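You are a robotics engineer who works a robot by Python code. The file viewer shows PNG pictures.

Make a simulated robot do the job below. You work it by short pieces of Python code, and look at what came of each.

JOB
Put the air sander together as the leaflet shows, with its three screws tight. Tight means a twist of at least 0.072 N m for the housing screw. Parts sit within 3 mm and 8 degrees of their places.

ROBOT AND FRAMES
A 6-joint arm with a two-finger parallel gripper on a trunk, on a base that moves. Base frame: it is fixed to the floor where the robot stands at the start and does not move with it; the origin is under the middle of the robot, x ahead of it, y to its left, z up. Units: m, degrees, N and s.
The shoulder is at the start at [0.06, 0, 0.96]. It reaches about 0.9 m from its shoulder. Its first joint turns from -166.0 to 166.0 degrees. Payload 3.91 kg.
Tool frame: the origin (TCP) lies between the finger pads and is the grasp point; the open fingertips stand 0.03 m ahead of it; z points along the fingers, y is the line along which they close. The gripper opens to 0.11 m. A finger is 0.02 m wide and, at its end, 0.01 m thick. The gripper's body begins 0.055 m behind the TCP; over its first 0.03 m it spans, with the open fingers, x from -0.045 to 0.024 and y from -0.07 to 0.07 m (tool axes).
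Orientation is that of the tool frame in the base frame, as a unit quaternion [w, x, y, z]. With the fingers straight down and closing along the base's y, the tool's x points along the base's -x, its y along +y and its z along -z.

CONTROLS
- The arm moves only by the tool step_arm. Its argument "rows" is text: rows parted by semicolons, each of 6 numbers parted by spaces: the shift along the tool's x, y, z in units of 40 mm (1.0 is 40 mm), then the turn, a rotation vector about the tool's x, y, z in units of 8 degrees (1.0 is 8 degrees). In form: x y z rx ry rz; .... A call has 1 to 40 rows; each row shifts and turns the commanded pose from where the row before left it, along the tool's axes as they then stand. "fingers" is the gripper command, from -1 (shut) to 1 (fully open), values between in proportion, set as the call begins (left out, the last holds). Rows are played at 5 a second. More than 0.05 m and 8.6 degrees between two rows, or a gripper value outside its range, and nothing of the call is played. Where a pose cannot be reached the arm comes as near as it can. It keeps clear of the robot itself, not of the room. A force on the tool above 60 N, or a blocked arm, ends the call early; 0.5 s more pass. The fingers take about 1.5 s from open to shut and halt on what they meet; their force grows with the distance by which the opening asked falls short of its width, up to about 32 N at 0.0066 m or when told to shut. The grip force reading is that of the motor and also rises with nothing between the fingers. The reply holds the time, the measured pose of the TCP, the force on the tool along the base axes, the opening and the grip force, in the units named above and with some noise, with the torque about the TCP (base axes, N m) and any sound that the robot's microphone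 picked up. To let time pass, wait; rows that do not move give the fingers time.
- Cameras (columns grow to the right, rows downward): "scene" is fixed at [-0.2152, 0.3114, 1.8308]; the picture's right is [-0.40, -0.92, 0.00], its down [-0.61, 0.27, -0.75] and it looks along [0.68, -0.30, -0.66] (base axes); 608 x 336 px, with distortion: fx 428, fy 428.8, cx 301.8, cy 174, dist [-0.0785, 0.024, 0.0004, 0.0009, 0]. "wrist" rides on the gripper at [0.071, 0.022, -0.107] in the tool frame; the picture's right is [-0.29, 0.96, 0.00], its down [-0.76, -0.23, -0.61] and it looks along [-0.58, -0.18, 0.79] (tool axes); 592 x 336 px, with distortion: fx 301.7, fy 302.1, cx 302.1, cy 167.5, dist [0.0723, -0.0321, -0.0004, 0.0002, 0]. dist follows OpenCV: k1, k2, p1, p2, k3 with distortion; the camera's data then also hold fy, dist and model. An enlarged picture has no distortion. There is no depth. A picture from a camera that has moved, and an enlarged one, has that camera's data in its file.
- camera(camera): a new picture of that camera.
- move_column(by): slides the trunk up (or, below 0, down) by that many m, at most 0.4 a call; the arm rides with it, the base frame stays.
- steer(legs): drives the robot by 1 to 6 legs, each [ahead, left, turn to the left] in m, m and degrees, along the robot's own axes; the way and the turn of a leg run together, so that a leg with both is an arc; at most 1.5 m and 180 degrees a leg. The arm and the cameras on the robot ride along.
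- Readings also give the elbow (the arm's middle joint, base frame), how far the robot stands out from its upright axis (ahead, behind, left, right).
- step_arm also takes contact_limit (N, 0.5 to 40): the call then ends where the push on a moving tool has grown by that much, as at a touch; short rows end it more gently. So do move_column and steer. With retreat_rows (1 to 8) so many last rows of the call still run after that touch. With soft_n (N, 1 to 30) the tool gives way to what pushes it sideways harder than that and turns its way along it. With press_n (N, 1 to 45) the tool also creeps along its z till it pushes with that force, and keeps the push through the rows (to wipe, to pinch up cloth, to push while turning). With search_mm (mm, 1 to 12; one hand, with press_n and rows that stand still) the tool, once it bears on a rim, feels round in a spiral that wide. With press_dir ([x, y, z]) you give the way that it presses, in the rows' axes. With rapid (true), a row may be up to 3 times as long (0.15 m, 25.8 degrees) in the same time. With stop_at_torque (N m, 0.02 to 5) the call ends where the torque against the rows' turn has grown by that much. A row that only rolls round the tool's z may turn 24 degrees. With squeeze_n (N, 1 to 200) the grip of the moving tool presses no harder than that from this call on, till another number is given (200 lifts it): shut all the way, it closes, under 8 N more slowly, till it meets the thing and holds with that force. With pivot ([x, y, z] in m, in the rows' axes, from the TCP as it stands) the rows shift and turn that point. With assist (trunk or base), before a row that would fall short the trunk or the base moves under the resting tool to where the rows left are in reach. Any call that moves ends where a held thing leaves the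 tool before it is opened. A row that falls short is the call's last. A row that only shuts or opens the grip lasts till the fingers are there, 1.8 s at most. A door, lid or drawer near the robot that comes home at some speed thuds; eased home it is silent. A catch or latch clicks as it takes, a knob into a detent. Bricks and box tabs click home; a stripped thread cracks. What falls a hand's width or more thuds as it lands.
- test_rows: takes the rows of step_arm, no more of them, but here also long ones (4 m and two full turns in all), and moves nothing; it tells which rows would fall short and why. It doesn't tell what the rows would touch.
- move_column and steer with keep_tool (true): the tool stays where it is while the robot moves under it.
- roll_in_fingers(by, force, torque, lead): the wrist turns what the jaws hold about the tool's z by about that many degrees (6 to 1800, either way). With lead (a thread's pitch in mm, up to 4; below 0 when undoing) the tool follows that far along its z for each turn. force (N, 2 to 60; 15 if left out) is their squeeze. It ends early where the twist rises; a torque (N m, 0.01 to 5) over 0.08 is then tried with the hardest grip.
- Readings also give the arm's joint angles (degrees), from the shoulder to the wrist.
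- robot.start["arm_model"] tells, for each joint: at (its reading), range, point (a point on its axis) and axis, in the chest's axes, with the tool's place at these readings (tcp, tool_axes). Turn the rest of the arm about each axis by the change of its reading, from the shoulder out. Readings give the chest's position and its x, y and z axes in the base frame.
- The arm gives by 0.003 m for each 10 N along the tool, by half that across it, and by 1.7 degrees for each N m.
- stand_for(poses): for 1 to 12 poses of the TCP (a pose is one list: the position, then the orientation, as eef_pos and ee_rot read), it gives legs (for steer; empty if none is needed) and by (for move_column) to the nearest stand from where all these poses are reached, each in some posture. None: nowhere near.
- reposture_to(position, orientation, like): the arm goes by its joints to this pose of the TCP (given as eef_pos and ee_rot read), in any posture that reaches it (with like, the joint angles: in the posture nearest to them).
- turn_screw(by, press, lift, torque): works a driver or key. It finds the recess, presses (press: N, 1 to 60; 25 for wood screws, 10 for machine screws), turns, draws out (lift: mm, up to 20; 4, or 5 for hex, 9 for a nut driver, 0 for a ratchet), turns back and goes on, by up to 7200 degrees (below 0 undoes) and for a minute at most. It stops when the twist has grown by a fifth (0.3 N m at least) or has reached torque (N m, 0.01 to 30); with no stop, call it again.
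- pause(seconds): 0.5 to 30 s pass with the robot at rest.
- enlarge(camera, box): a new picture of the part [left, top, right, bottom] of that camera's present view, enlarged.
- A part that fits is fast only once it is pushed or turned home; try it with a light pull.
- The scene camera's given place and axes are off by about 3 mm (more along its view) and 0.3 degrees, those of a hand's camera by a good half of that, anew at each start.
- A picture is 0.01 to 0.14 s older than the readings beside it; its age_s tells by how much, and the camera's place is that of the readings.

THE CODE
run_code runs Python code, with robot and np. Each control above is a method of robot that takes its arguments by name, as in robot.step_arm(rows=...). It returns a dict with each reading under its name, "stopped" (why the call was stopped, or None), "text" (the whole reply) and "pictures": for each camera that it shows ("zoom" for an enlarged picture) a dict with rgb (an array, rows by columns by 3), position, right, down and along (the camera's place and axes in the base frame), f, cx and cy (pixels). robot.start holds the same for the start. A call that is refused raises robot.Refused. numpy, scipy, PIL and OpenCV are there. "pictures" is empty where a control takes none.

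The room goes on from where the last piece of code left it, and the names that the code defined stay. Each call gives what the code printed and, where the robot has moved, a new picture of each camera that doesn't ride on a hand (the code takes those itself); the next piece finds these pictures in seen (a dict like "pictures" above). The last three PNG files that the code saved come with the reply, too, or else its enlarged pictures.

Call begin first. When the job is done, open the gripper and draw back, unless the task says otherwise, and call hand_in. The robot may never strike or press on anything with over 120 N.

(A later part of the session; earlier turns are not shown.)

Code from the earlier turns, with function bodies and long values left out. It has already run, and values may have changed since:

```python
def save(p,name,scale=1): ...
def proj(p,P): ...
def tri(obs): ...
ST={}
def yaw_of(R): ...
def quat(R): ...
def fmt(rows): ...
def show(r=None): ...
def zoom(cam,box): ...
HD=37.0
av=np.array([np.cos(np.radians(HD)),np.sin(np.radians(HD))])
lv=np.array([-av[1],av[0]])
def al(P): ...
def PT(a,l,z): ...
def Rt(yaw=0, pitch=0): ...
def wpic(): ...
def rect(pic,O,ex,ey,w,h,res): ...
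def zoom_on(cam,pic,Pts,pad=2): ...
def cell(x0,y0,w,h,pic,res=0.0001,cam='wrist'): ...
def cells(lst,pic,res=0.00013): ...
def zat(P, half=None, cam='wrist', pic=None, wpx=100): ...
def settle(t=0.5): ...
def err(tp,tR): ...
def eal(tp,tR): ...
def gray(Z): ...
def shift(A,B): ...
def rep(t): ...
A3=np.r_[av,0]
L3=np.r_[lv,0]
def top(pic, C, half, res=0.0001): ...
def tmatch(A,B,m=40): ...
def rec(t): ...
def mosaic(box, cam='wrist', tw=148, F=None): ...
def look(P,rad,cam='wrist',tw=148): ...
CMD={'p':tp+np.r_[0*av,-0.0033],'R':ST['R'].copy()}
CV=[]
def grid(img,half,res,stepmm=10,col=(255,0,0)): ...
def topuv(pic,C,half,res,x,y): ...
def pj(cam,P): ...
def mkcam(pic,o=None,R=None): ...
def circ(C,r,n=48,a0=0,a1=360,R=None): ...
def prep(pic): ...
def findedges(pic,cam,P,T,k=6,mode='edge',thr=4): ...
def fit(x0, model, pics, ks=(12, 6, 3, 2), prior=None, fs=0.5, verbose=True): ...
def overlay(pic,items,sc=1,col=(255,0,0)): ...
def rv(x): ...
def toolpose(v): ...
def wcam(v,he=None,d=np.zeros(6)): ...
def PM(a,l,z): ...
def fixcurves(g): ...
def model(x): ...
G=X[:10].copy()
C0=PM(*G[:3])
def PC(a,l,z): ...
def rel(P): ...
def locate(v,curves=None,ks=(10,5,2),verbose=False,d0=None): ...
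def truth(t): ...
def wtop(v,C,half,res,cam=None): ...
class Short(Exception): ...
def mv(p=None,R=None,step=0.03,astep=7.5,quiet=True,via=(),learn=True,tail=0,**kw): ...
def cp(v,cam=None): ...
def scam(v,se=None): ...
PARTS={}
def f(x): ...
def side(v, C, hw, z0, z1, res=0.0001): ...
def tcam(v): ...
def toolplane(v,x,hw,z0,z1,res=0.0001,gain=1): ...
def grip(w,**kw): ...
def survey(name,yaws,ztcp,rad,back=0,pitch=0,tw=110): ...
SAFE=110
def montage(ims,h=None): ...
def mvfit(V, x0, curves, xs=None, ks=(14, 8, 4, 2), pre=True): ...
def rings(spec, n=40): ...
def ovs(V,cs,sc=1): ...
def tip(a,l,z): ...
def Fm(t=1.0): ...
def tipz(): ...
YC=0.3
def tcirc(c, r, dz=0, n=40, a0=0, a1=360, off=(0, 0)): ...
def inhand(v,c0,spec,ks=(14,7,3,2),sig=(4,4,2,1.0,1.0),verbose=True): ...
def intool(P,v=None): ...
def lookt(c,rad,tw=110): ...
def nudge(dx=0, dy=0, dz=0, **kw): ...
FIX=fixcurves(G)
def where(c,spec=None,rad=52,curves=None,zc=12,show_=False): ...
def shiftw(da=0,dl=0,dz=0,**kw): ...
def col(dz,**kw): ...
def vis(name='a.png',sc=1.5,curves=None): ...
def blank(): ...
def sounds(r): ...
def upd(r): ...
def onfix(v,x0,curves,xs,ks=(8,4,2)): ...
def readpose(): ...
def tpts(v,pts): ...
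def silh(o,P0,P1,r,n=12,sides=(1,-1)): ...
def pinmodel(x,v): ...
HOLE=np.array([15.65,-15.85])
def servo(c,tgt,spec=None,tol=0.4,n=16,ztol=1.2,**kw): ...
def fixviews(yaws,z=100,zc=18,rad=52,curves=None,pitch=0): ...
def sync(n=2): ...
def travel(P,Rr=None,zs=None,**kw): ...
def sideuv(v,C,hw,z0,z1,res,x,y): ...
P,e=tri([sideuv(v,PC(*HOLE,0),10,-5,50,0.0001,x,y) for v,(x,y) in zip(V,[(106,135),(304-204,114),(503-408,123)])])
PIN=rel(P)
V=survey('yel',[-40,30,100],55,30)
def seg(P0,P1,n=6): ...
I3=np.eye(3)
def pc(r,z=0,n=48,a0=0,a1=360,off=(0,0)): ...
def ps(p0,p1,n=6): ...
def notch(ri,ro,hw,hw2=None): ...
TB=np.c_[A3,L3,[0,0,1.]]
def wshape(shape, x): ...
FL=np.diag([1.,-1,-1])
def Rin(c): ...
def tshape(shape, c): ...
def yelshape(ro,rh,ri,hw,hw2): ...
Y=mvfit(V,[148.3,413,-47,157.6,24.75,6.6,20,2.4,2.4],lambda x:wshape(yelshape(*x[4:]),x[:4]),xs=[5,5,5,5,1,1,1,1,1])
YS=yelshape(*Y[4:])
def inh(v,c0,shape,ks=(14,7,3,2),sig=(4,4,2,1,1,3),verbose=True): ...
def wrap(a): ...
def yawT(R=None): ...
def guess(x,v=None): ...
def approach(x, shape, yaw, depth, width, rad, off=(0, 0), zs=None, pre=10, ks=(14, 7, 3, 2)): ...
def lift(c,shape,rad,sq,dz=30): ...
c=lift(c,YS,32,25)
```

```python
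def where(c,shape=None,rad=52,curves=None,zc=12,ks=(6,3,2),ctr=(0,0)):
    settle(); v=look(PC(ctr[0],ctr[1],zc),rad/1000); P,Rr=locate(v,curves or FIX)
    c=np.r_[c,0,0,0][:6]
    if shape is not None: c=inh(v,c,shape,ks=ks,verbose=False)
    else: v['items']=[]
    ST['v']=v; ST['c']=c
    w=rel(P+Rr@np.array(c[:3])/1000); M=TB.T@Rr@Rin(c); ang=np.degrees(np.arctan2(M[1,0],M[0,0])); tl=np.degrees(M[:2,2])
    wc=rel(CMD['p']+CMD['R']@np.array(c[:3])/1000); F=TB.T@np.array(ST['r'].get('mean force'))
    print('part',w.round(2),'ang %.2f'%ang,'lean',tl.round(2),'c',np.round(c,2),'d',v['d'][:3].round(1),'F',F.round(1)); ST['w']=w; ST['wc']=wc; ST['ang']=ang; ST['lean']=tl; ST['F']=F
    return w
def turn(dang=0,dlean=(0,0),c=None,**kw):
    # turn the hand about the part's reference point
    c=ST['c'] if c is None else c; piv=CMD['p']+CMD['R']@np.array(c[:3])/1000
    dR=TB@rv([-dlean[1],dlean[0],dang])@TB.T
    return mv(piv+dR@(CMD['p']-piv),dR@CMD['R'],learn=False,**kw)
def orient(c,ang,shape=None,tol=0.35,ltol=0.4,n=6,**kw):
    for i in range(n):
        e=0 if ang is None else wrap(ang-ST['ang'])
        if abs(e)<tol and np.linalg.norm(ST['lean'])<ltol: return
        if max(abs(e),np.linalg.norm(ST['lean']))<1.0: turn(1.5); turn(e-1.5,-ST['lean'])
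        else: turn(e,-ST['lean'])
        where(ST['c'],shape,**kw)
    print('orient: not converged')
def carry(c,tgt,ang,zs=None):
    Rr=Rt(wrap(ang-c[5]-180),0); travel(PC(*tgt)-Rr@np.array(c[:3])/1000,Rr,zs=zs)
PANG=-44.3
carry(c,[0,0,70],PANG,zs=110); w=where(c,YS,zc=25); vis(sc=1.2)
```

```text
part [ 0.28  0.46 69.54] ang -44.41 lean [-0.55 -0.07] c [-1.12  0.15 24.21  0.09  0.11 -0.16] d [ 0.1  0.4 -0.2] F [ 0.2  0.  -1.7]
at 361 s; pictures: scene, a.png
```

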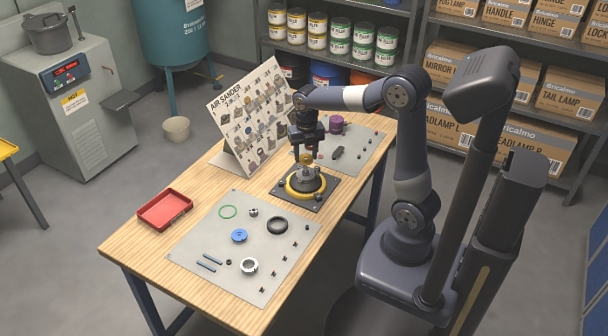

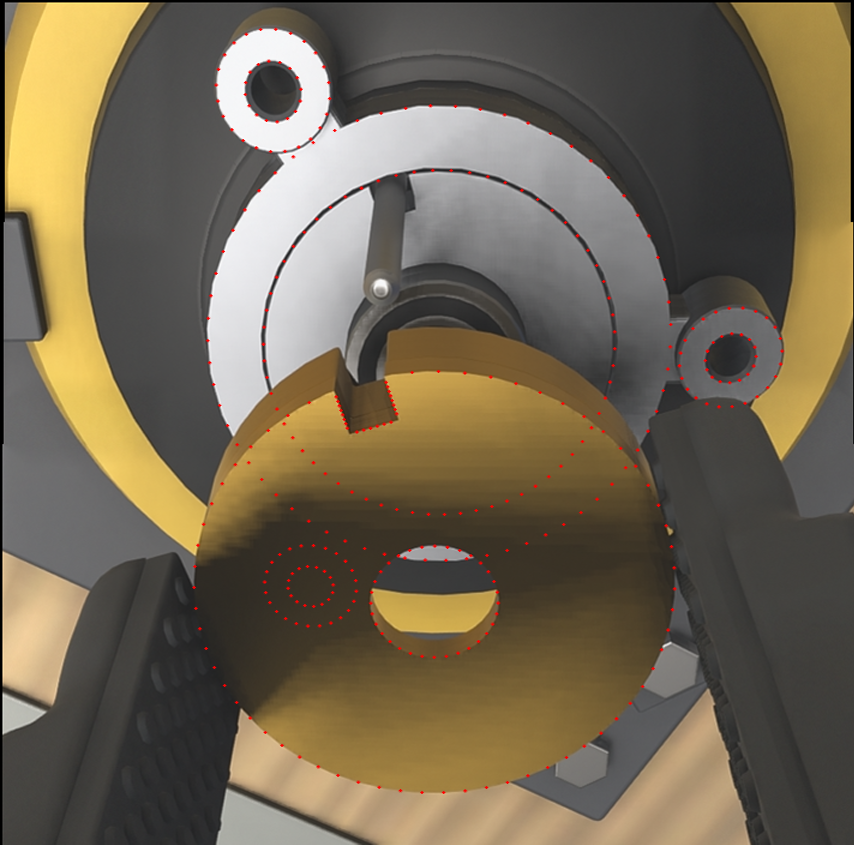

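```python
orient(c,PANG,YS,zc=25)
w=servo(ST['c'],[-0.2,0.2,51.5],YS,zc=22)
r=col(-14,contact_limit=4); w=where(ST['c'],YS,zc=18); vis(sc=1.2)
```

```text
part [ 0.47  0.06 69.26] ang -44.25 lean [ 0.22 -0.17] c [-1.13  0.14 24.21  0.08  0.09 -0.18] d [ 0.   0.1 -0.1] F [ 0.3  0.2 -1.6]
part [-0.15  0.03 52.16] ang -44.23 lean [ 0.14 -0.08] c [-1.14  0.15 24.25  0.04  0.06 -0.13] d [-0.6 -0.   0.6] F [ 0.2 -0.4 -1.6]
part [-0.67  0.12 37.74] ang -44.24 lean [ 0.28 -0.26] c [-1.13  0.14 24.25  0.05  0.04 -0.14] d [ 1.2  0.5 -0.4] F [-0.3  0.1 -1.5]
at 366 s; pictures: scene, a.png
```

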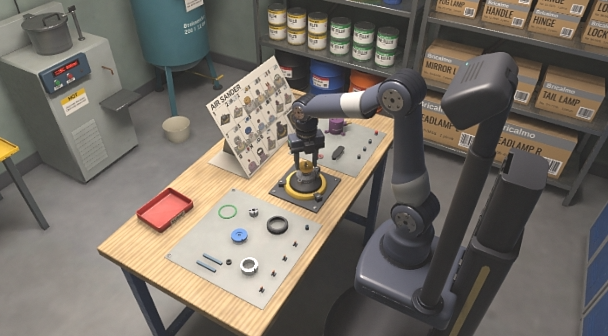

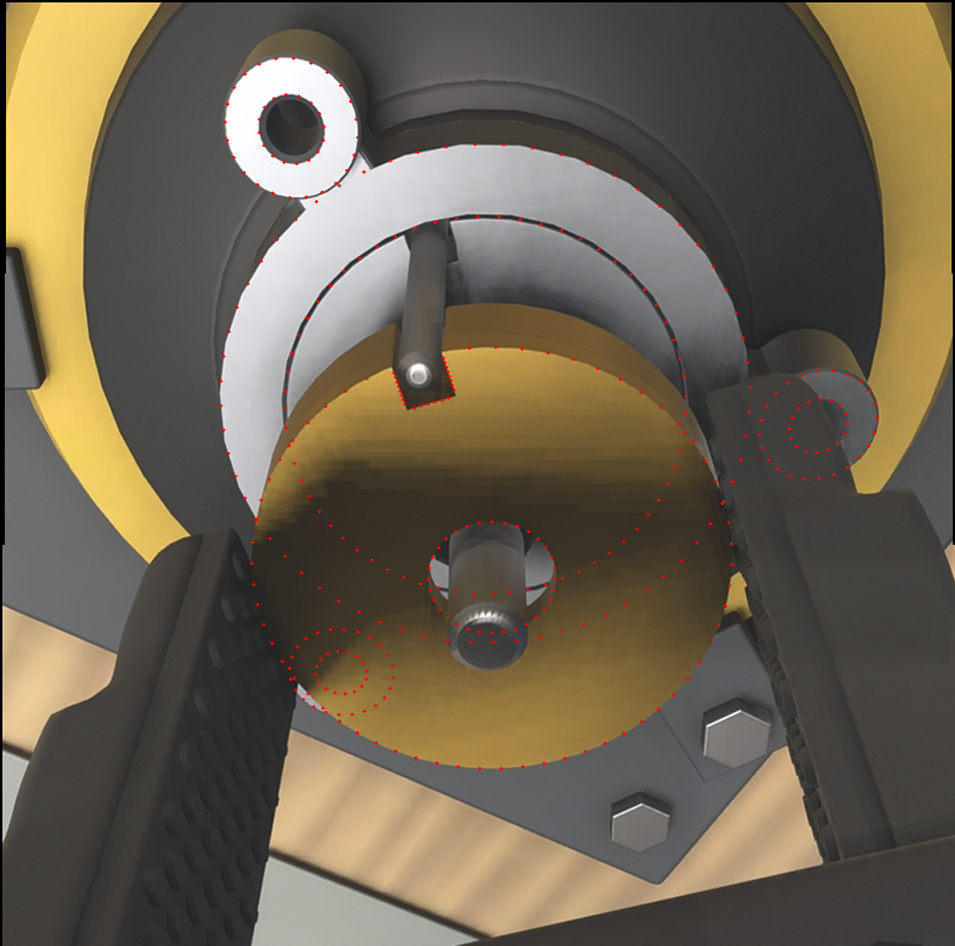

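```python
w=servo(ST['c'],[0.1,0.0,37],YS,zc=18,tol=0.45)
r=col(22.5-w[2],contact_limit=4); w=where(ST['c'],YS,zc=12)
if not r['stopped']:
    if np.linalg.norm(w[:2]-[0.2,0.05])>0.35: w=servo(ST['c'],[0.2,0.05,22.5],YS,zc=12)
    r=col(8-w[2],contact_limit=6); w=where(ST['c'],YS,zc=10)
vis(sc=1.0)
```

```text
part [ 0.76  0.42 37.35] ang -44.21 lean [ 0.34 -0.08] c [-1.15  0.13 24.27  0.02  0.   -0.15] d [ 0.6 -0.  -0.2] F [ 0.1 -0.  -1.7]
part [-0.19 -0.09 36.98] ang -44.22 lean [ 0.12 -0.04] c [-1.11  0.15 24.19  0.05  0.09 -0.15] d [ 0.4 -0.7  0.1] F [ 0.   0.2 -1.3]
part [ 0.23 -0.22 22.58] ang -44.23 lean [ 0.14 -0.1 ] c [-1.07  0.17 24.13  0.08  0.18 -0.17] d [ 0.  -0.5  1.2] F [-0.  -0.  -1.5]
>> ['stopped: the force on the tool changed by as much as was asked; the commanded pose is now the measured one']
STOP the force on the tool changed by as much as was asked; the commanded pose is now the measured one
part [-0.32 -0.55 11.96] ang -44.24 lean [0.06 0.01] c [-1.11  0.15 24.11  0.08  0.32 -0.17] d [ 0.5 -0.1  0.7] F [ 0.6  0.3 -1.1]
at 373 s; pictures: scene, a.png
```

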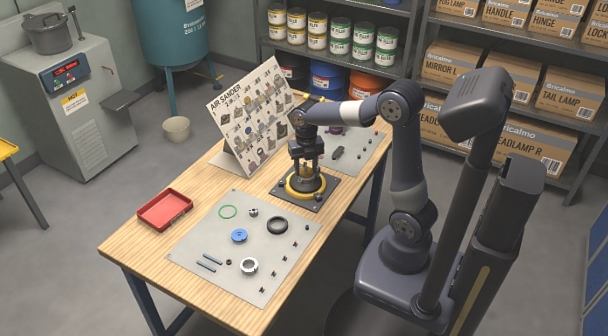

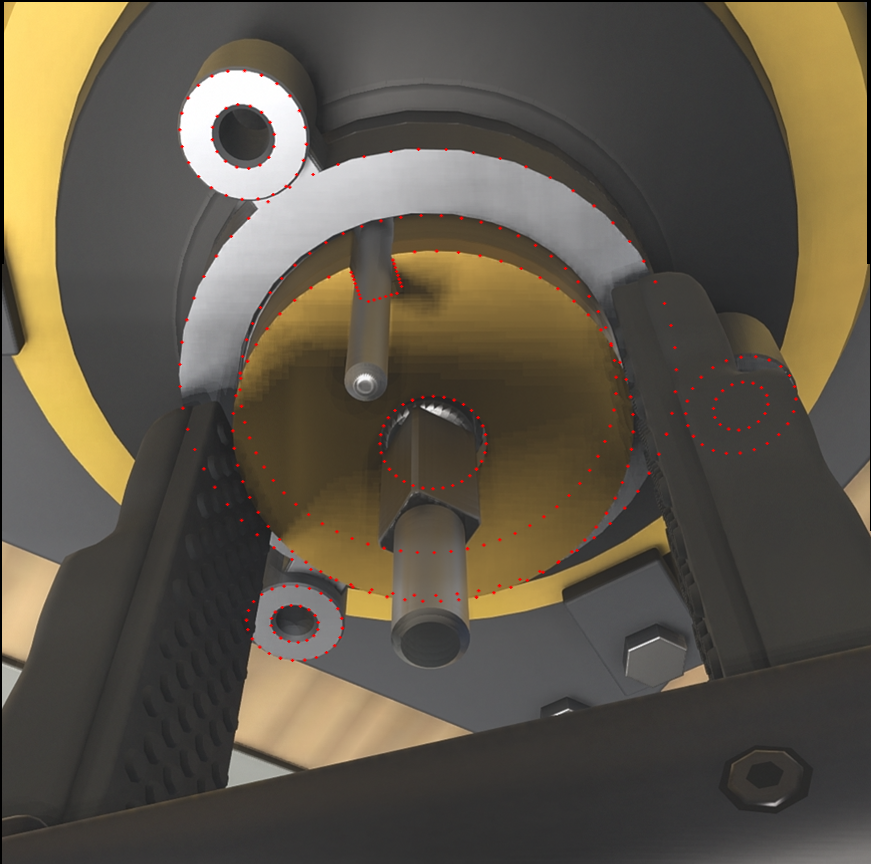

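```python
FIX=fixcurves(G)[1:]
w=where(ST['c'],YS,zc=10)
shiftw(0,0,1.5); w=where(ST['c'],YS,zc=10)
w=servo(ST['c'],[0.0,0.0,13.5],YS,zc=10,tol=0.3)
r=col(-4,contact_limit=5); w=where(ST['c'],YS,zc=10)
r=mv(tail=5,press_n=12); w=where(ST['c'],YS,zc=10)
```

```text
part [-0.31 -0.55 11.97] ang -44.26 lean [0.05 0.05] c [-1.1   0.15 24.09  0.06  0.35 -0.18] d [ 0.4 -0.1  0.7] F [ 0.2  0.9 -1.5]
part [-0.51 -0.51 13.23] ang -44.25 lean [-0.11  0.13] c [-1.08  0.18 24.05  0.09  0.42 -0.15] d [0.7 0.  0.6] F [ 0.7  1.6 -1.3]
part [ 0.45 -0.11 14.15] ang -44.21 lean [-0.08  0.06] c [-1.04  0.2  23.94  0.07  0.49 -0.15] d [ 0.1 -0.   0.7] F [ 0.1  0.5 -1.8]
part [ 0.31 -0.37 13.07] ang -44.21 lean [-0.17 -0.  ] c [-1.06  0.18 24.    0.1   0.44 -0.16] d [-0.4 -0.7  0.1] F [-0.  -0.  -1.3]
part [ 0.11  0.08 13.8 ] ang -44.23 lean [-0.14  0.1 ] c [-1.07  0.17 24.02  0.13  0.44 -0.17] d [ 0.9 -0.4  0. ] F [-0.1  0.  -1.4]
>> ['stopped: the force on the tool changed by as much as was asked; the commanded pose is now the measured one']
STOP the force on the tool changed by as much as was asked; the commanded pose is now the measured one
part [ 0.64  0.31 11.85] ang -44.23 lean [ 0.07 -0.  ] c [-1.11  0.15 24.08  0.13  0.29 -0.15] d [-0.1 -0.4  0.6] F [-0.9 -0.6 -1.4]
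part [ 0.66  0.22 11.89] ang -44.26 lean [0.02 0.08] c [-1.07  0.17 23.97 -0.06  0.19 -0.15] d [ 0.2 -0.8  0.5] F [-0.6  0.9 10.2]
at 382 s; pictures: scene, 1123_zoom.png, 1124_zoom.png, 1125_zoom.png
```

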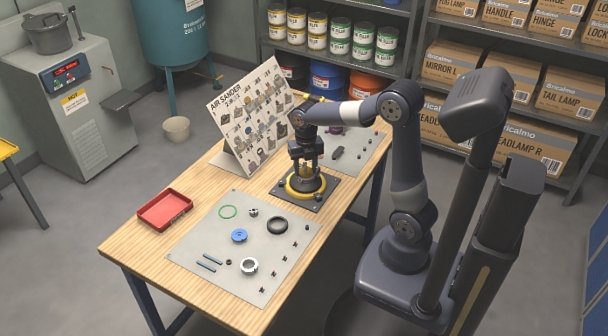

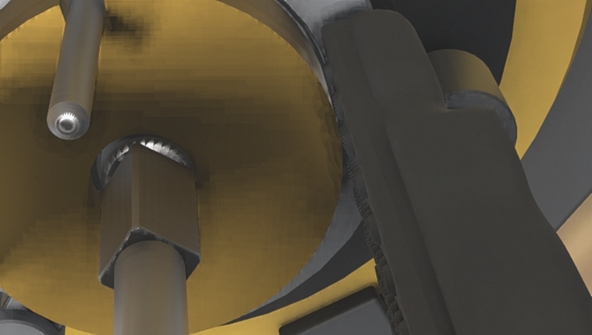

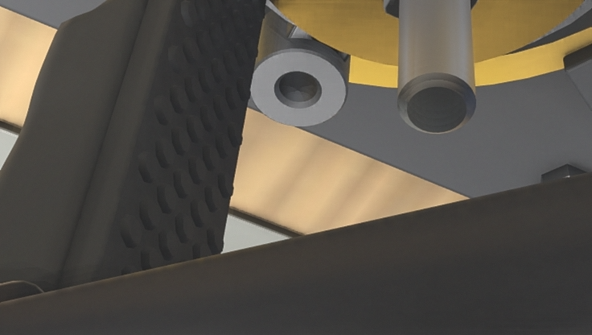

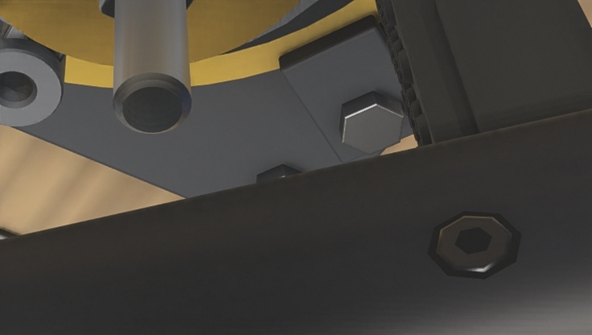

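```python
def onfx(v,x0,shape,xs=(1.5,1.5,1.5,3),ks=(8,4,2),verbose=False):
    x0=np.array(x0,float); f=lambda x:[(0,v['C'],*s) for s in wshape(shape,x)]
    x=fit(x0,f,[v],ks=ks,prior=lambda x:(x-x0)/np.array(xs),verbose=verbose); v['items']=f(x); return x
def servo1(c,tgt,u,tol=0.2,n=16,ztol=1.2,**kw):
    # as servo, but tight only along the bench direction u
    bias=[ST['w']-ST['wc']]; tgt=np.array(tgt,float); u=np.array([np.cos(np.radians(u)),np.sin(np.radians(u))])
    for i in range(n):
        e=ST['w']-tgt
        if abs(e[:2]@u)<tol and np.linalg.norm(e[:2])<1.2 and abs(e[2])<ztol: return ST['w']
        d=tgt-np.mean(bias[-6:],0)-ST['wc']; p1=CMD['p']+np.r_[d[0]*av+d[1]*lv,d[2]]/1000
        mv(p1,via=[(p1+[0,0,0.003],CMD['R'])],learn=False); where(c,None,**kw); bias.append(ST['w']-ST['wc'])
    raise Exception('no convergence')
shiftw(0,0,3.5); grip(57); sync()
ce=[0,0.17,30]; where(ce,zc=10); print(onfx(ST['v'],[0.6,0.2,11.9,PANG],YS))
servo1(ce,[0,0,6.5],45.7,zc=10)
grip(0,squeeze_n=12); where(ce,zc=10); grip(60); col(55)
V=fixviews([135,45])
for v in V: print(onfx(v,[0,0,11.9,PANG],YS))
ST['v']=v; vis(sc=1.2)
```

```text
part [ 0.9  -0.88  4.56] ang -44.09 lean [ 0.22 -0.13] c [ 0.    0.17 30.    0.    0.    0.  ] d [ 0.1 -0.8 -0.2] F [0.1 0.4 0.1]
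[  0.5418   0.0858  11.8613 -44.2438]
part [0.33 0.22 6.79] ang -44.01 lean [ 0.21 -0.09] c [ 0.    0.17 30.    0.    0.    0.  ] d [ 0.7  0.2 -0.1] F [0.1 0.2 0.3]
part [-0.09 -0.08  6.51] ang -44.09 lean [ 0.26 -0.06] c [ 0.    0.17 30.    0.    0.    0.  ] d [0.  0.5 0.3] F [-0.   0.1 -0.1]
part [0.34 0.36 6.65] ang -44.11 lean [0.38 0.02] c [ 0.    0.17 30.    0.    0.    0.  ] d [ 0.9 -0.3  0.3] F [-0.5 -0.4  1.8]
[  0.5141   0.1392  11.7957 -44.2755]
[  0.5337   0.0822  12.1045 -44.2454]
at 396 s; pictures: scene, a.png
```

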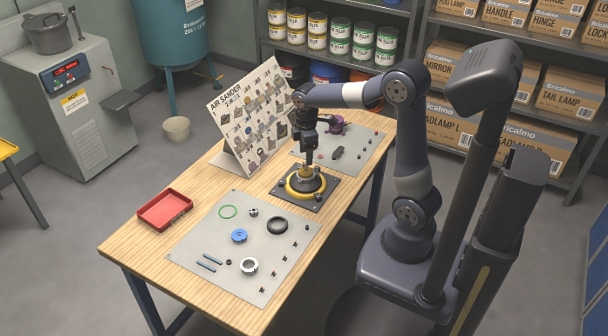

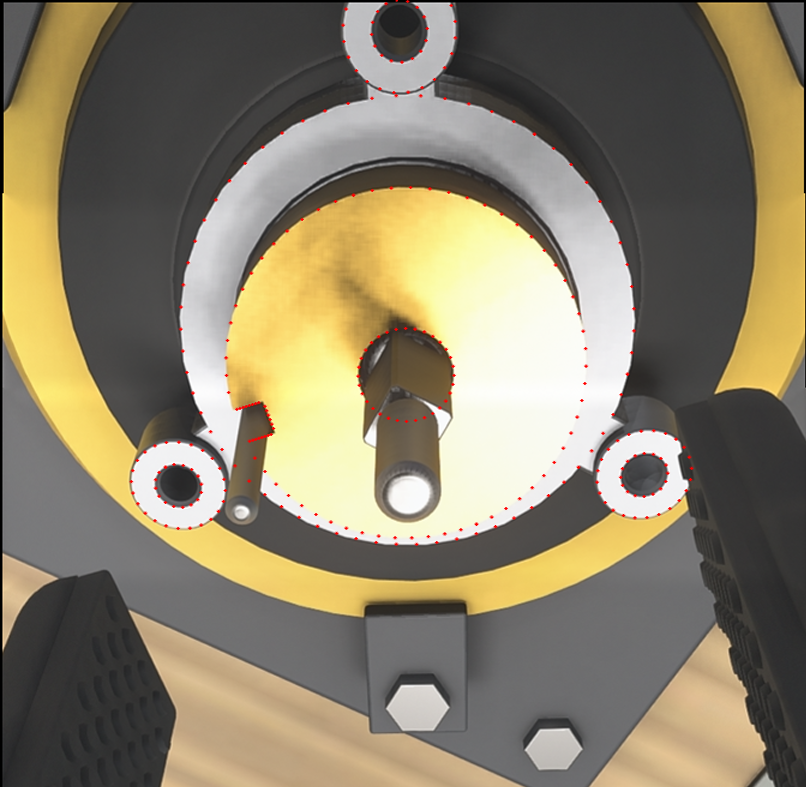

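```python
def square(h,z=0,n=8,m=0.6): 
    return [ps([h,-h+m,z],[h,h-m,z],n),ps([-h,-h+m,z],[-h,h-m,z],n),ps([-h+m,h,z],[h-m,h,z],n),ps([-h+m,-h,z],[h-m,-h,z],n)]
save(montage([grid(wtop(v,PC(0,0,31),0.008,0.00004),0.008,0.00004,2) for v in [CV[9],CV[5],V[0],V[1]]]),'b.png')
grip(110)
V=survey('rotor',[-60,10,80],55,22)
save(montage([grid(wtop(v,PC(*PARTS['rotor']),0.022,0.00008),0.022,0.00008,5) for v in V]),'a.png')
```

```text
at 408 s; pictures: scene, b.png, a.png
```

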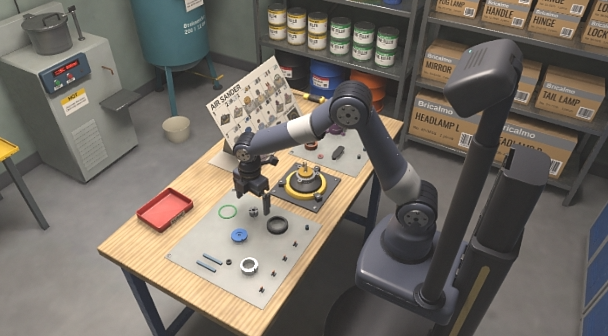

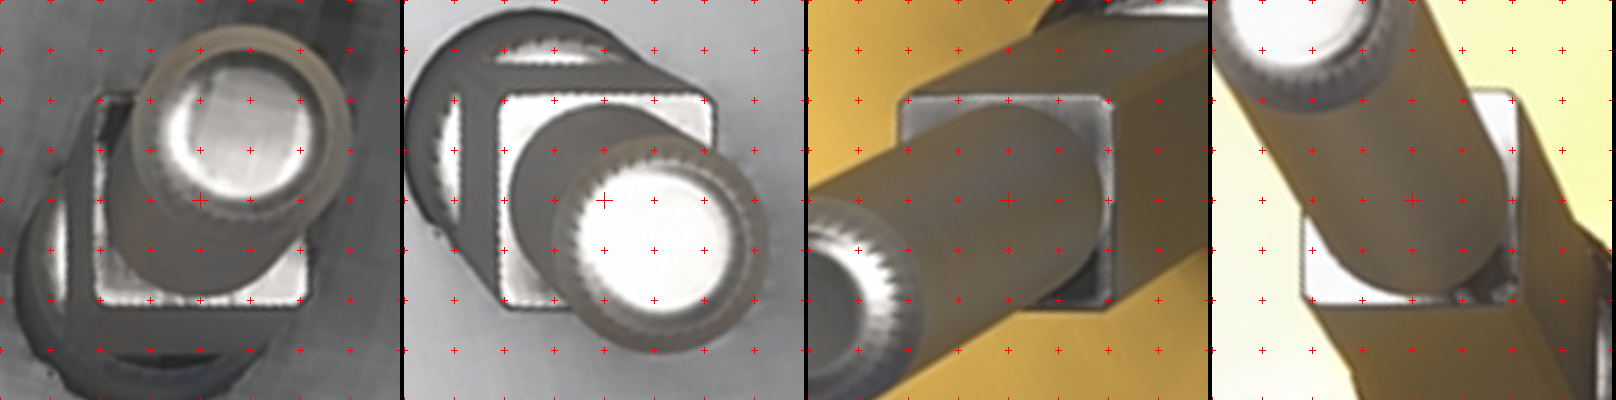

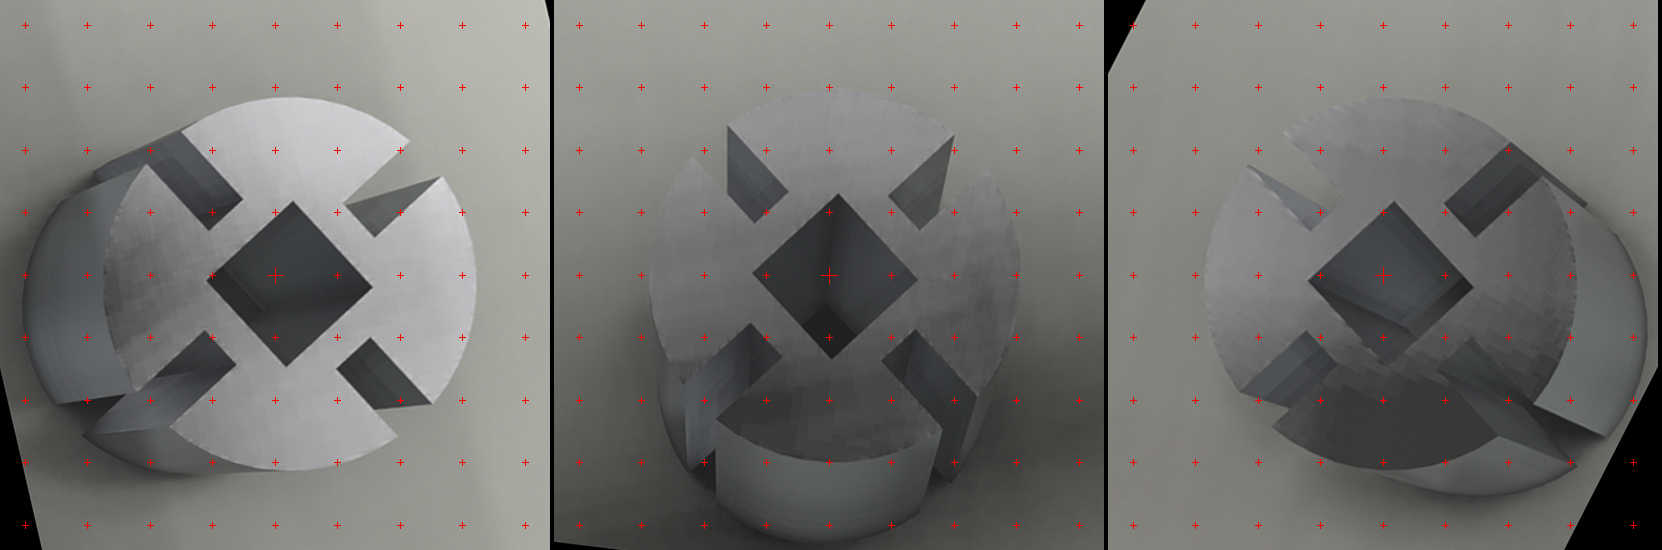

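```python
def rotz(shape,a):
    Rr=rv([0,0,a]); return [(P@Rr.T,T@Rr.T,m) for P,T,m in shape]
def rotshape(ro,h,ri,hw,hw2):
    s=square(h)
    for k in range(4): s+=rotz(notch(ri,ro,hw,hw2)+[pc(ro,0,12,11,79)],90*k)
    return s
RO=mvfit(V,[83,198.6,-40.2,42.6,14.9,4.68,7.6,1.82,1.95],lambda x:wshape(rotshape(*x[4:]),x[:4]),xs=[5,5,5,5,1,1,1,1,1])
RS=rotshape(*RO[4:])
c=approach(RO[:4],RS,RO[3],13,44,22,zs=40)
c=lift(c,RS,22,25,dz=35)
```

```text
fit n 405 of 504 med 0.06 inl 1.00
[ 83.04 198.68 -39.63  42.65  14.83   4.69   7.45   1.87   1.87] view shifts [[0.1, 0.1, -0.3], [-0.1, -0.3, 0.1], [0.0, 0.2, 0.2]]
fit n 96 of 168 med 0.09 inl 1.00
[ -1.5   -0.32  26.89   0.09   0.11 179.99]
fit n 72 of 168 med 0.10 inl 1.00
[  0.55   0.07  16.87   0.17   0.13 179.99] tip [ 83.8 199.1 -53. ] F [0.12, -0.07, -0.24]
p [0.7272 0.062  0.8381] yaw 79.70 tilt [-0.18 -0.15] F [-0.8, 1.0, 0.0] M [0.01, 0.0, 0.03] w 0.0289 gf 25.4 stop None
fit n 89 of 168 med 0.10 inl 0.99
[  0.52   0.27  16.55  -0.32   0.12 179.97] w 0.0289 F [-0.08, 0.01, -1.1]
at 422 s; pictures: scene, a.png
```

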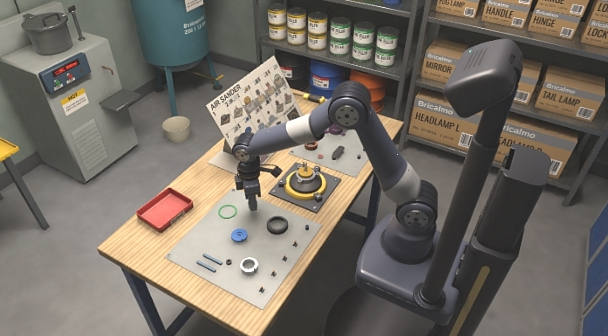

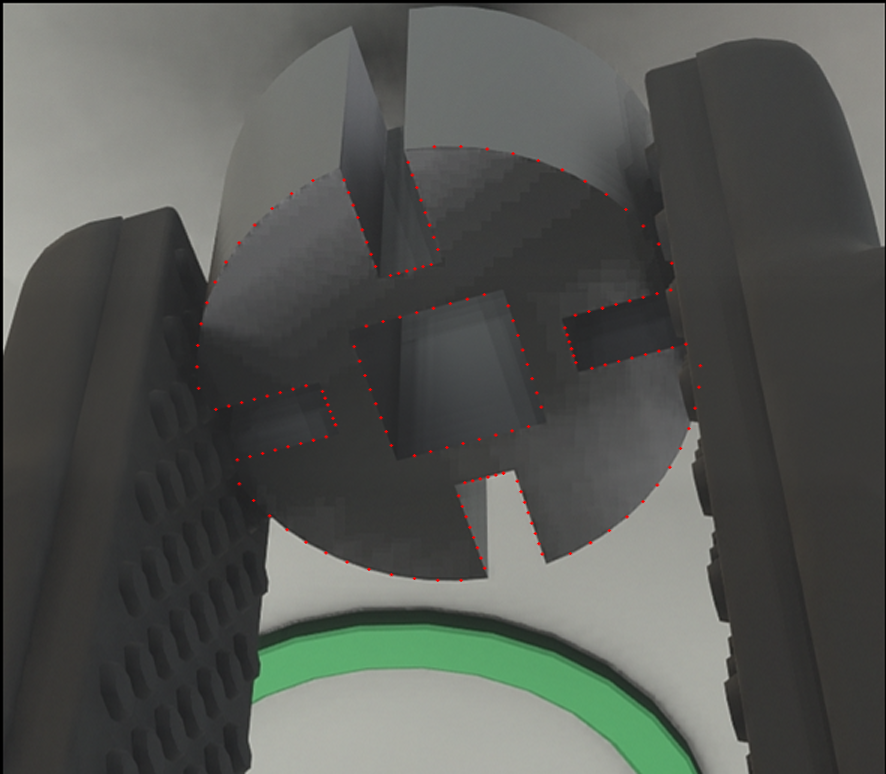

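```python
carry(c,[0,0,78],-0.2,zs=115); w=where(c,RS,zc=25)
orient(ST['c'],-0.2,RS,zc=25)
w=servo(ST['c'],[0,0,72.5],RS,zc=25,tol=0.5)
r=col(53-w[2],contact_limit=4); w=where(ST['c'],RS,zc=20); vis(sc=1.2)
```

```text
part [ 0.22  0.18 76.65] ang -0.39 lean [ 0.16 -0.4 ] c [  0.42   0.23  16.72  -0.23   0.05 180.04] d [-0.6  0.1 -0. ] F [-0.4  0.4 -0.6]
part [ 0.01  0.19 77.05] ang 0.13 lean [-0.01  0.03] c [  0.43   0.24  16.71  -0.26   0.03 180.02] d [ 0.1 -0.3  0.1] F [-0.1 -0.1 -0.8]
part [-0.58 -0.73 72.26] ang 0.05 lean [-0.06  0.07] c [  0.47   0.25  16.63  -0.23   0.02 180.01] d [ 0.7 -1.3  0.3] F [ 0.3 -0.6 -0.5]
part [-0.78  0.17 72.62] ang 0.11 lean [-0.11  0.02] c [  0.42   0.24  16.72  -0.25  -0.04 180.02] d [-0.2 -0.5  0.6] F [-0.1 -0.3 -0.4]
part [-0.67  0.07 73.12] ang 0.09 lean [-0.16 -0.07] c [  0.42   0.24  16.73  -0.3   -0.05 180.03] d [0.2 0.5 1.2] F [-0.3  0.4 -1.1]
part [ 0.03  0.53 72.97] ang 0.08 lean [-0.05  0.1 ] c [  0.44   0.23  16.69  -0.21  -0.03 180.02] d [-0.5 -0.6 -0.2] F [-0.   0.3 -1. ]
part [-0.43 -0.42 72.72] ang 0.08 lean [0.06 0.03] c [  0.46   0.25  16.65  -0.26   0.04 180.02] d [-0.3  0.1 -0.5] F [ 0.2 -0.3 -0.6]
part [-0.25 -0.34 72.61] ang 0.08 lean [0.08 0.04] c [  0.47   0.25  16.64  -0.25   0.06 180.02] d [-0.3  0.1 -0.5] F [-0.  -0.2 -0.6]
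part [-0.17 -0.34 52.74] ang 0.12 lean [-0.16 -0.07] c [  0.41   0.23  16.75  -0.32  -0.04 180.01] d [ 0.5 -0.3  0.8] F [ 0.2 -0.2 -1. ]
at 439 s; pictures: scene, a.png
```

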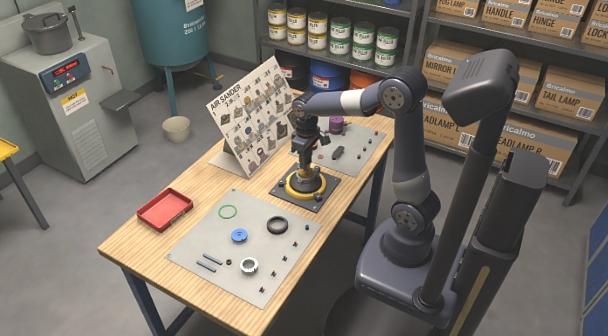

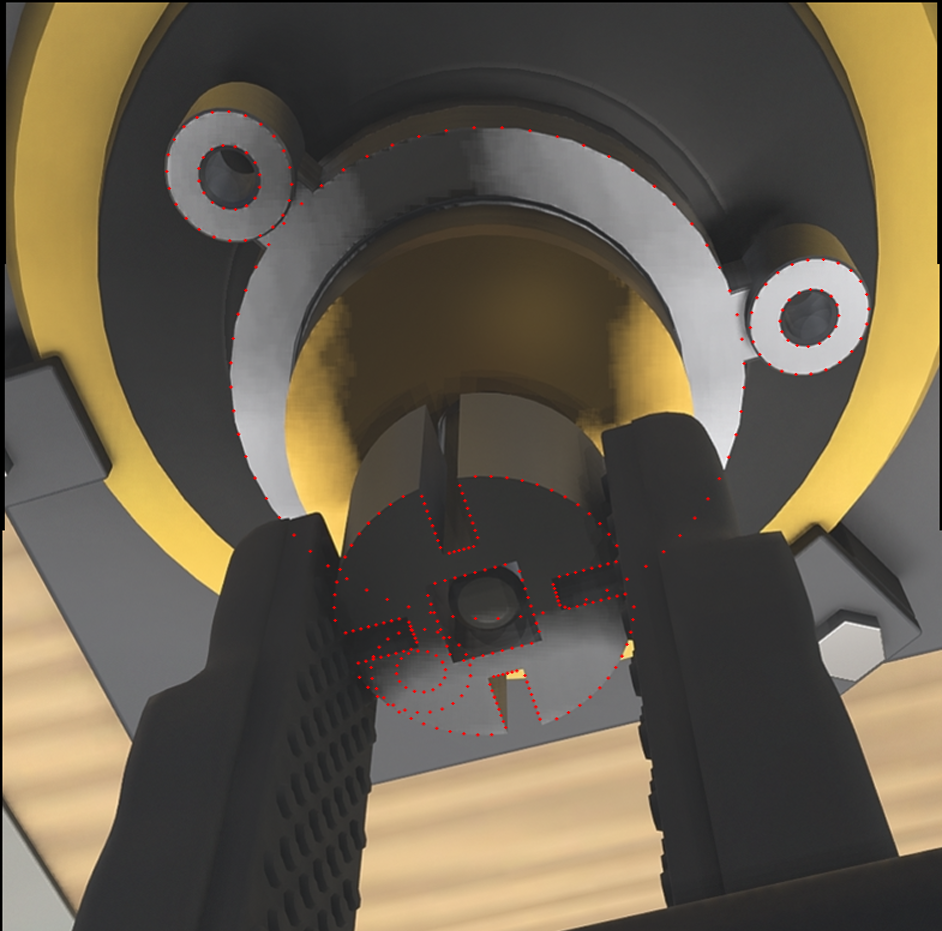

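```python
def insert(tgt,zpass,shape,tol=0.3,tries=5,cl=4,**kw):
    # from hover at tgt, go down to zpass; on an early touch lift and try again
    for k in range(tries):
        w=ST['w']
        if np.linalg.norm((w-tgt)[:2])>tol or abs(w[2]-tgt[2])>2: w=servo(ST['c'],tgt,shape,tol=tol,**kw)
        r=col(zpass-w[2],contact_limit=cl); w=where(ST['c'],shape,**kw)
        if not r['stopped'] or w[2]<tgt[2]-3.8: return w
        print('early touch'); col(tgt[2]-w[2]+0.5); where(ST['c'],shape,**kw)
    raise Exception('no entry')
w=insert(np.array([0,0,52.3]),45,RS,zc=18)
vis(sc=1)
```

```text
part [ 0.2  -0.29 52.01] ang 0.05 lean [-0.1  -0.15] c [  0.38   0.22  16.81  -0.31  -0.1  179.99] d [-0.3 -1.   0.2] F [ 0.4  0.2 -1.2]
part [ 0.27 -0.04 53.84] ang 0.15 lean [-0.2   0.02] c [  0.38   0.21  16.79  -0.32  -0.12 180.03] d [0.  0.3 0.5] F [-0.1  0.  -0.8]
part [ 0.46 -0.01 52.23] ang 0.14 lean [-0.06 -0.06] c [  0.4    0.23  16.77  -0.29  -0.04 180.04] d [-0.4  0.   0.5] F [-0.2  0.2 -0.8]
part [ 0.18 -0.2  51.89] ang 0.12 lean [-0.07 -0.02] c [  0.39   0.22  16.79  -0.25  -0.05 180.01] d [-0.4 -0.   0.5] F [-0.1 -0.1 -0.7]
part [ 0.05  0.23 45.05] ang 0.08 lean [0.01 0.07] c [  0.4    0.23  16.77  -0.25   0.02 180.02] d [-1.4  0.6  0.7] F [ 0.   0.1 -1. ]
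at 446 s; pictures: scene, a.png
```

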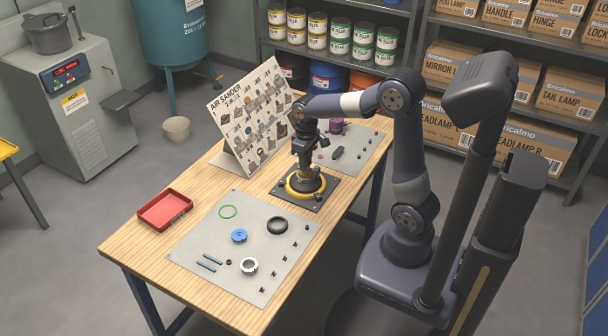

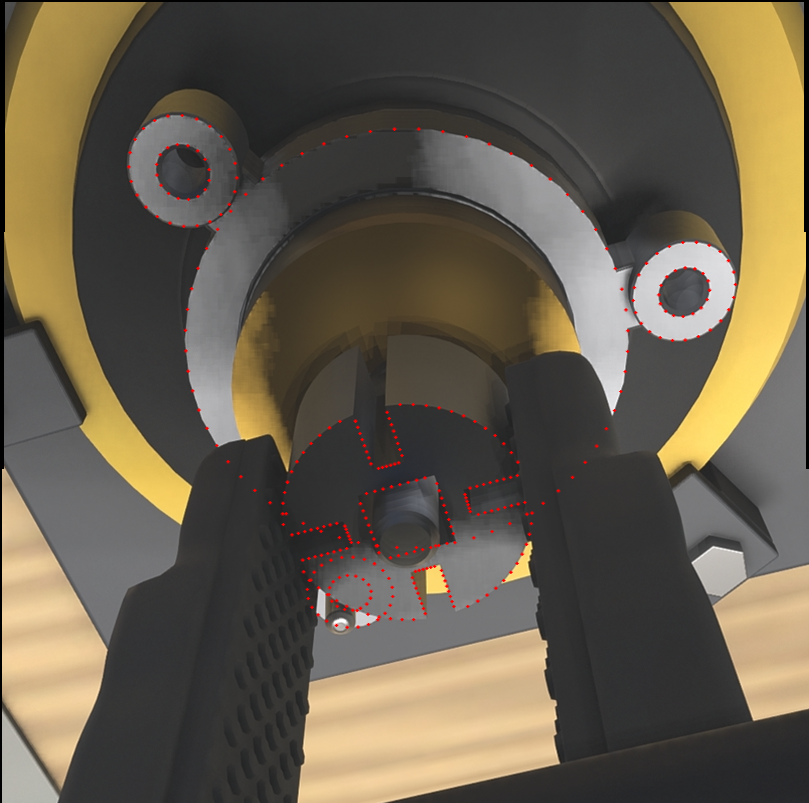

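```python
r=col(-17,contact_limit=6); w=where(ST['c'],RS,zc=15)
r=mv(tail=5,press_n=12); w=where(ST['c'],RS,zc=15)
shiftw(0,0,3.2); print(Fm()); grip(38); sync(); col(60); grip(80)
print(ST['r']['trunk travel left (down, up)'])
V=fixviews([0,-90,90],z=95)
for v in V: print(onfx(v,[0,0,31.2,0],RS))
ST['v']=v; vis(sc=1.2)
```

```text
>> ['stopped: the force on the tool changed by as much as was asked; the commanded pose is now the measured one']
STOP the force on the tool changed by as much as was asked; the commanded pose is now the measured one
part [ 0.    0.2  31.86] ang 0.10 lean [ 0.05 -0.09] c [  0.42   0.25  16.7   -0.31   0.05 180.03] d [0.6 0.5 0.5] F [-0.9 -0.3 -0.3]
part [-0.02  0.19 31.85] ang 0.12 lean [-0.06 -0.12] c [  0.4    0.25  16.73  -0.31   0.07 180.04] d [0.6 0.5 0.5] F [-0.5  0.5 12.2]
[0.05 0.53 3.37]
[-0.427, 0.163]
>> ['out of reach, approached as far as the arm can: row 13 (row 13: joint 6 at its end (1 is at the shoulder); short by 0.001 m and 5.0 degrees)']
clock: 464.0
eef_pos: [0.7788, -0.1475, 0.9624]
ee_rot: [-0.003, 0.954, 0.298, 0.004]
wrist_force: [0.4, -0.4, 0.7]
moment: [0.0, 0.03, -0.01]
grip_width: 0.0803
gripper_force: 0.0
joint angles: [9.1, 21.5, 0.0, 93.5, 0.3, 64.4, 172.7]
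elbow: [0.5199, -0.2842, 1.3381]
out of reach, approached as far as the arm can: row 13 (row 13: joint 6 at its end (1 is at the shoulder); short by 0.001 m and 5.0 degrees)
joints allow a turn about the tool's z of: [0.0, -340.0]
trunk travel left (down, up): [-0.427, 0.163]
robot x, y, heading: [0.3773, -0.3706, 36.5]
stands out: [0.552, 0.296, 0.296, 0.296]
chest position: [0.3776, -0.3692, 0.9862]
chest axes: [[0.8014, 0.5982, -0.0005], [-0.5982, 0.8014, -0.0003], [0.0002, 0.0005, 1.0]]
Traceback (most recent call last):
  File "code65", line 6, in <module>
    V=fixviews([0,-90,90],z=95)
  File "code51", line 8, in fixviews
    Rr=Rt(y,pitch); travel(PC(0,0,zc)-Rr[:,2]*(z-zc)/1000,Rr,zs=z); settle(); v=look(PC(0,0,zc),rad/1000); locate(v,curves or FIX); V.append(v)
                    ~~~~~~^^^^^^^^^^^^^^^^^^^^^^^^^^^^^^^^^^^^^^^^
  File "code52", line 11, in travel
    mv(np.r_[P[:2],zs],Rr)
    ~~^^^^^^^^^^^^^^^^^^^^
  File "code28", line 19, in mv
    sync(); print(r['text']); raise Short('fell short by %s'%(e*1000))
                              ^^^^^^^^^^^^^^^^^^^^^^^^^^^^^^^^^^^^^^^^
Short: fell short by [-0.7538 -1.1864  0.9276]
at 464 s; pictures: scene, 1411_zoom.png, 1412_zoom.png, 1413_zoom.png
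```

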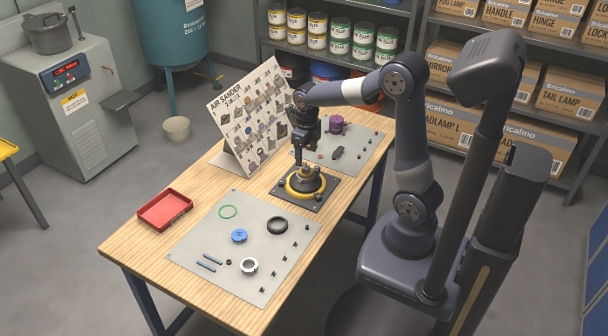

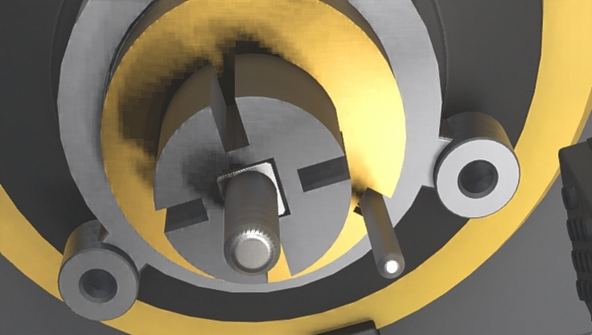

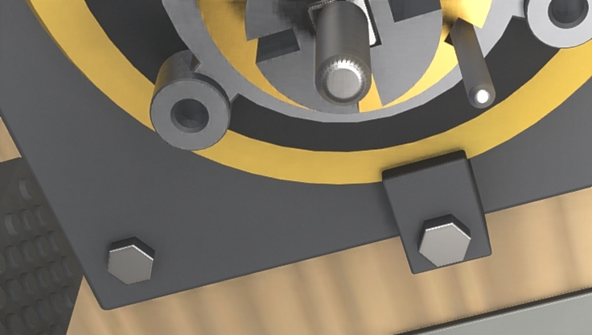

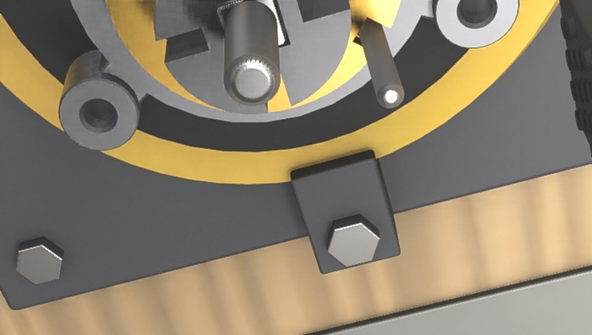

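```python
def yawU():
    j=ST['r']['joint angles']; y=-j[6]-j[0]; return y+wrap(yawT()-y)
def swing(P,Rr):
    y0=yawU(); y1=yawT(Rr)
    if abs(y1-y0)>170:
        ym=(y0+y1)/2; mv((CMD['p']+P)/2,Rt(ym,0))
    mv(P,Rr)
def travel(P,Rr=None,zs=None,**kw):
    Rr=CMD['R'] if Rr is None else Rr
    if np.linalg.norm(readpose()[0]-CMD['p'])>0.002: sync()
    zs=max(CMD['p'][2],P[2]+0.005,C0[2]+(SAFE if zs is None else zs)/1000)
    if zs-CMD['p'][2]>0.001: mv(np.r_[CMD['p'][:2],zs])
    swing(np.r_[P[:2],zs],Rr)
    if zs-P[2]>0.03: mv(P+[0,0,0.015],Rr)
    return mv(P,Rr,step=0.008,**kw)
V=fixviews([-90,0,90],z=95)
XR=[onfx(v,[0,0,31.8,0],RS) for v in V]; print(np.array(XR)); ROT=np.mean(XR,0)
ST['v']=v=V[1]; vis('b.png',sc=1.0)
PARTS['v1']=np.array([-101,248,-42.]); V=survey('v1',[-80,-10,60],55,18)
save(montage([grid(wtop(v,PC(*PARTS['v1']),0.018,0.00007),0.018,0.00007,5) for v in V]),'a.png')
```

```text
[[ 0.3211  0.3442 32.0252  0.1389]
 [ 0.0022  0.1795 31.9019  0.0896]
 [ 0.1723 -0.103  31.979   0.0928]]
at 490 s; pictures: scene, b.png, a.png
```

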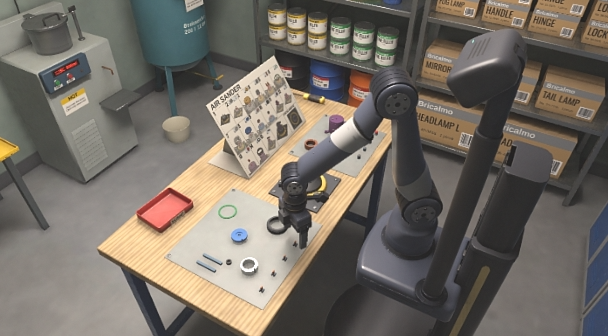

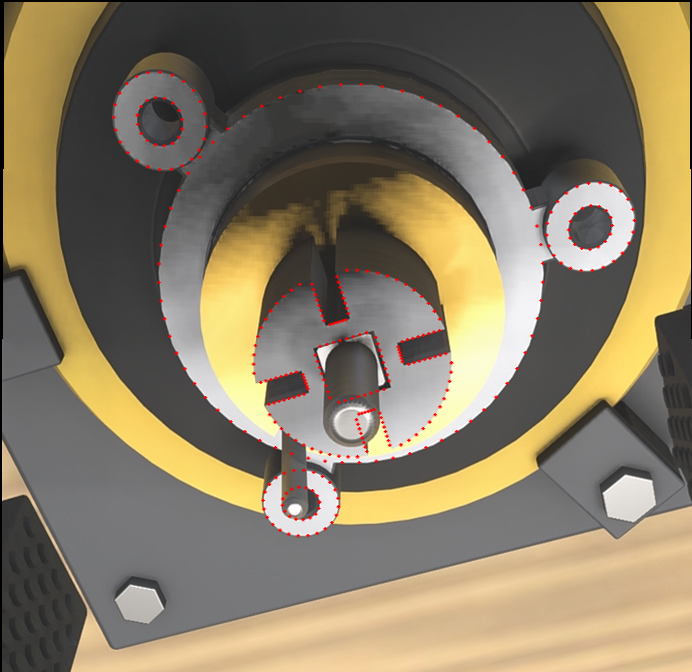

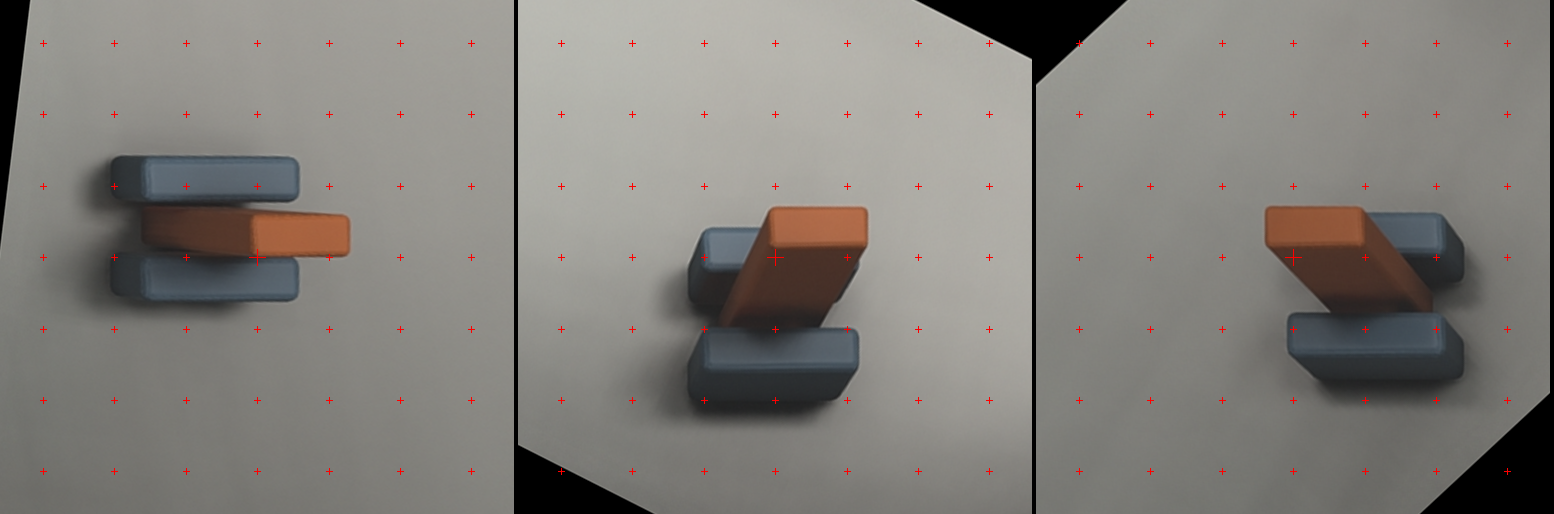

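```python
def jfit(V,x0,curves,xs,ks=(6,3,2)):
    x0=np.array(x0,float); f=lambda x:[(i,v['C'],*s) for i,v in enumerate(V) for s in curves(x)]
    return fit(x0,f,V,ks=ks,prior=lambda x:(x-x0)/np.array(xs))
def rectshape(hx,hy,z=0,off=(0,0),m=0.5):
    ox,oy=off
    return [ps([ox+hx,oy-hy+m,z],[ox+hx,oy+hy-m,z],5),ps([ox-hx,oy-hy+m,z],[ox-hx,oy+hy-m,z],5),ps([ox-hx+m,oy+hy,z],[ox+hx-m,oy+hy,z],10),ps([ox-hx+m,oy-hy,z],[ox+hx-m,oy-hy,z],10)]
VN=mvfit(V,[-99.2,245.7,-39.6,90,3.4,1.42],lambda x:wshape(rectshape(*x[4:]),x[:4]),xs=[5,5,5,5,1,1],ks=(20,10,4,2))
save(ovs(V,wshape(rectshape(*VN[4:]),VN[:4])),'a.png')
save(montage([side(v,PC(*VN[:2],0),10,-70,-30,0.0001) for v in V]),'b.png')
VF=fixviews([-90,0,90],z=85)
RO2=jfit(VF,np.r_[ROT,RO[4:]],lambda x:wshape(rotshape(*x[4:]),x[:4]),[2,2,2,2,1,1,1,1,1]); print(RO2)
Y2=jfit(VF,np.r_[0.5,0.1,11.9,PANG,Y[4]],lambda x:wshape([pc(x[4],0,60,9,351)],x[:4]),[2,2,2,.01,1]); print(Y2)
```

```text
fit n 67 of 90 med 0.10 inl 0.96
[-99.52 245.75 -39.94  90.5    3.38   1.38] view shifts [[-0.0, -0.2, 0.1], [-0.1, 0.4, 0.0], [0.1, -0.2, -0.1]]
fit n 347 of 504 med 0.10 inl 0.94
[ 0.227   0.0964 31.4143  0.08   14.8818  4.3768  7.482   1.8612  1.8805]
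fit n 137 of 180 med 0.09 inl 0.96
[  0.5481   0.0657  11.9523 -44.3     24.828 ]
at 505 s; pictures: scene, a.png, b.png
```

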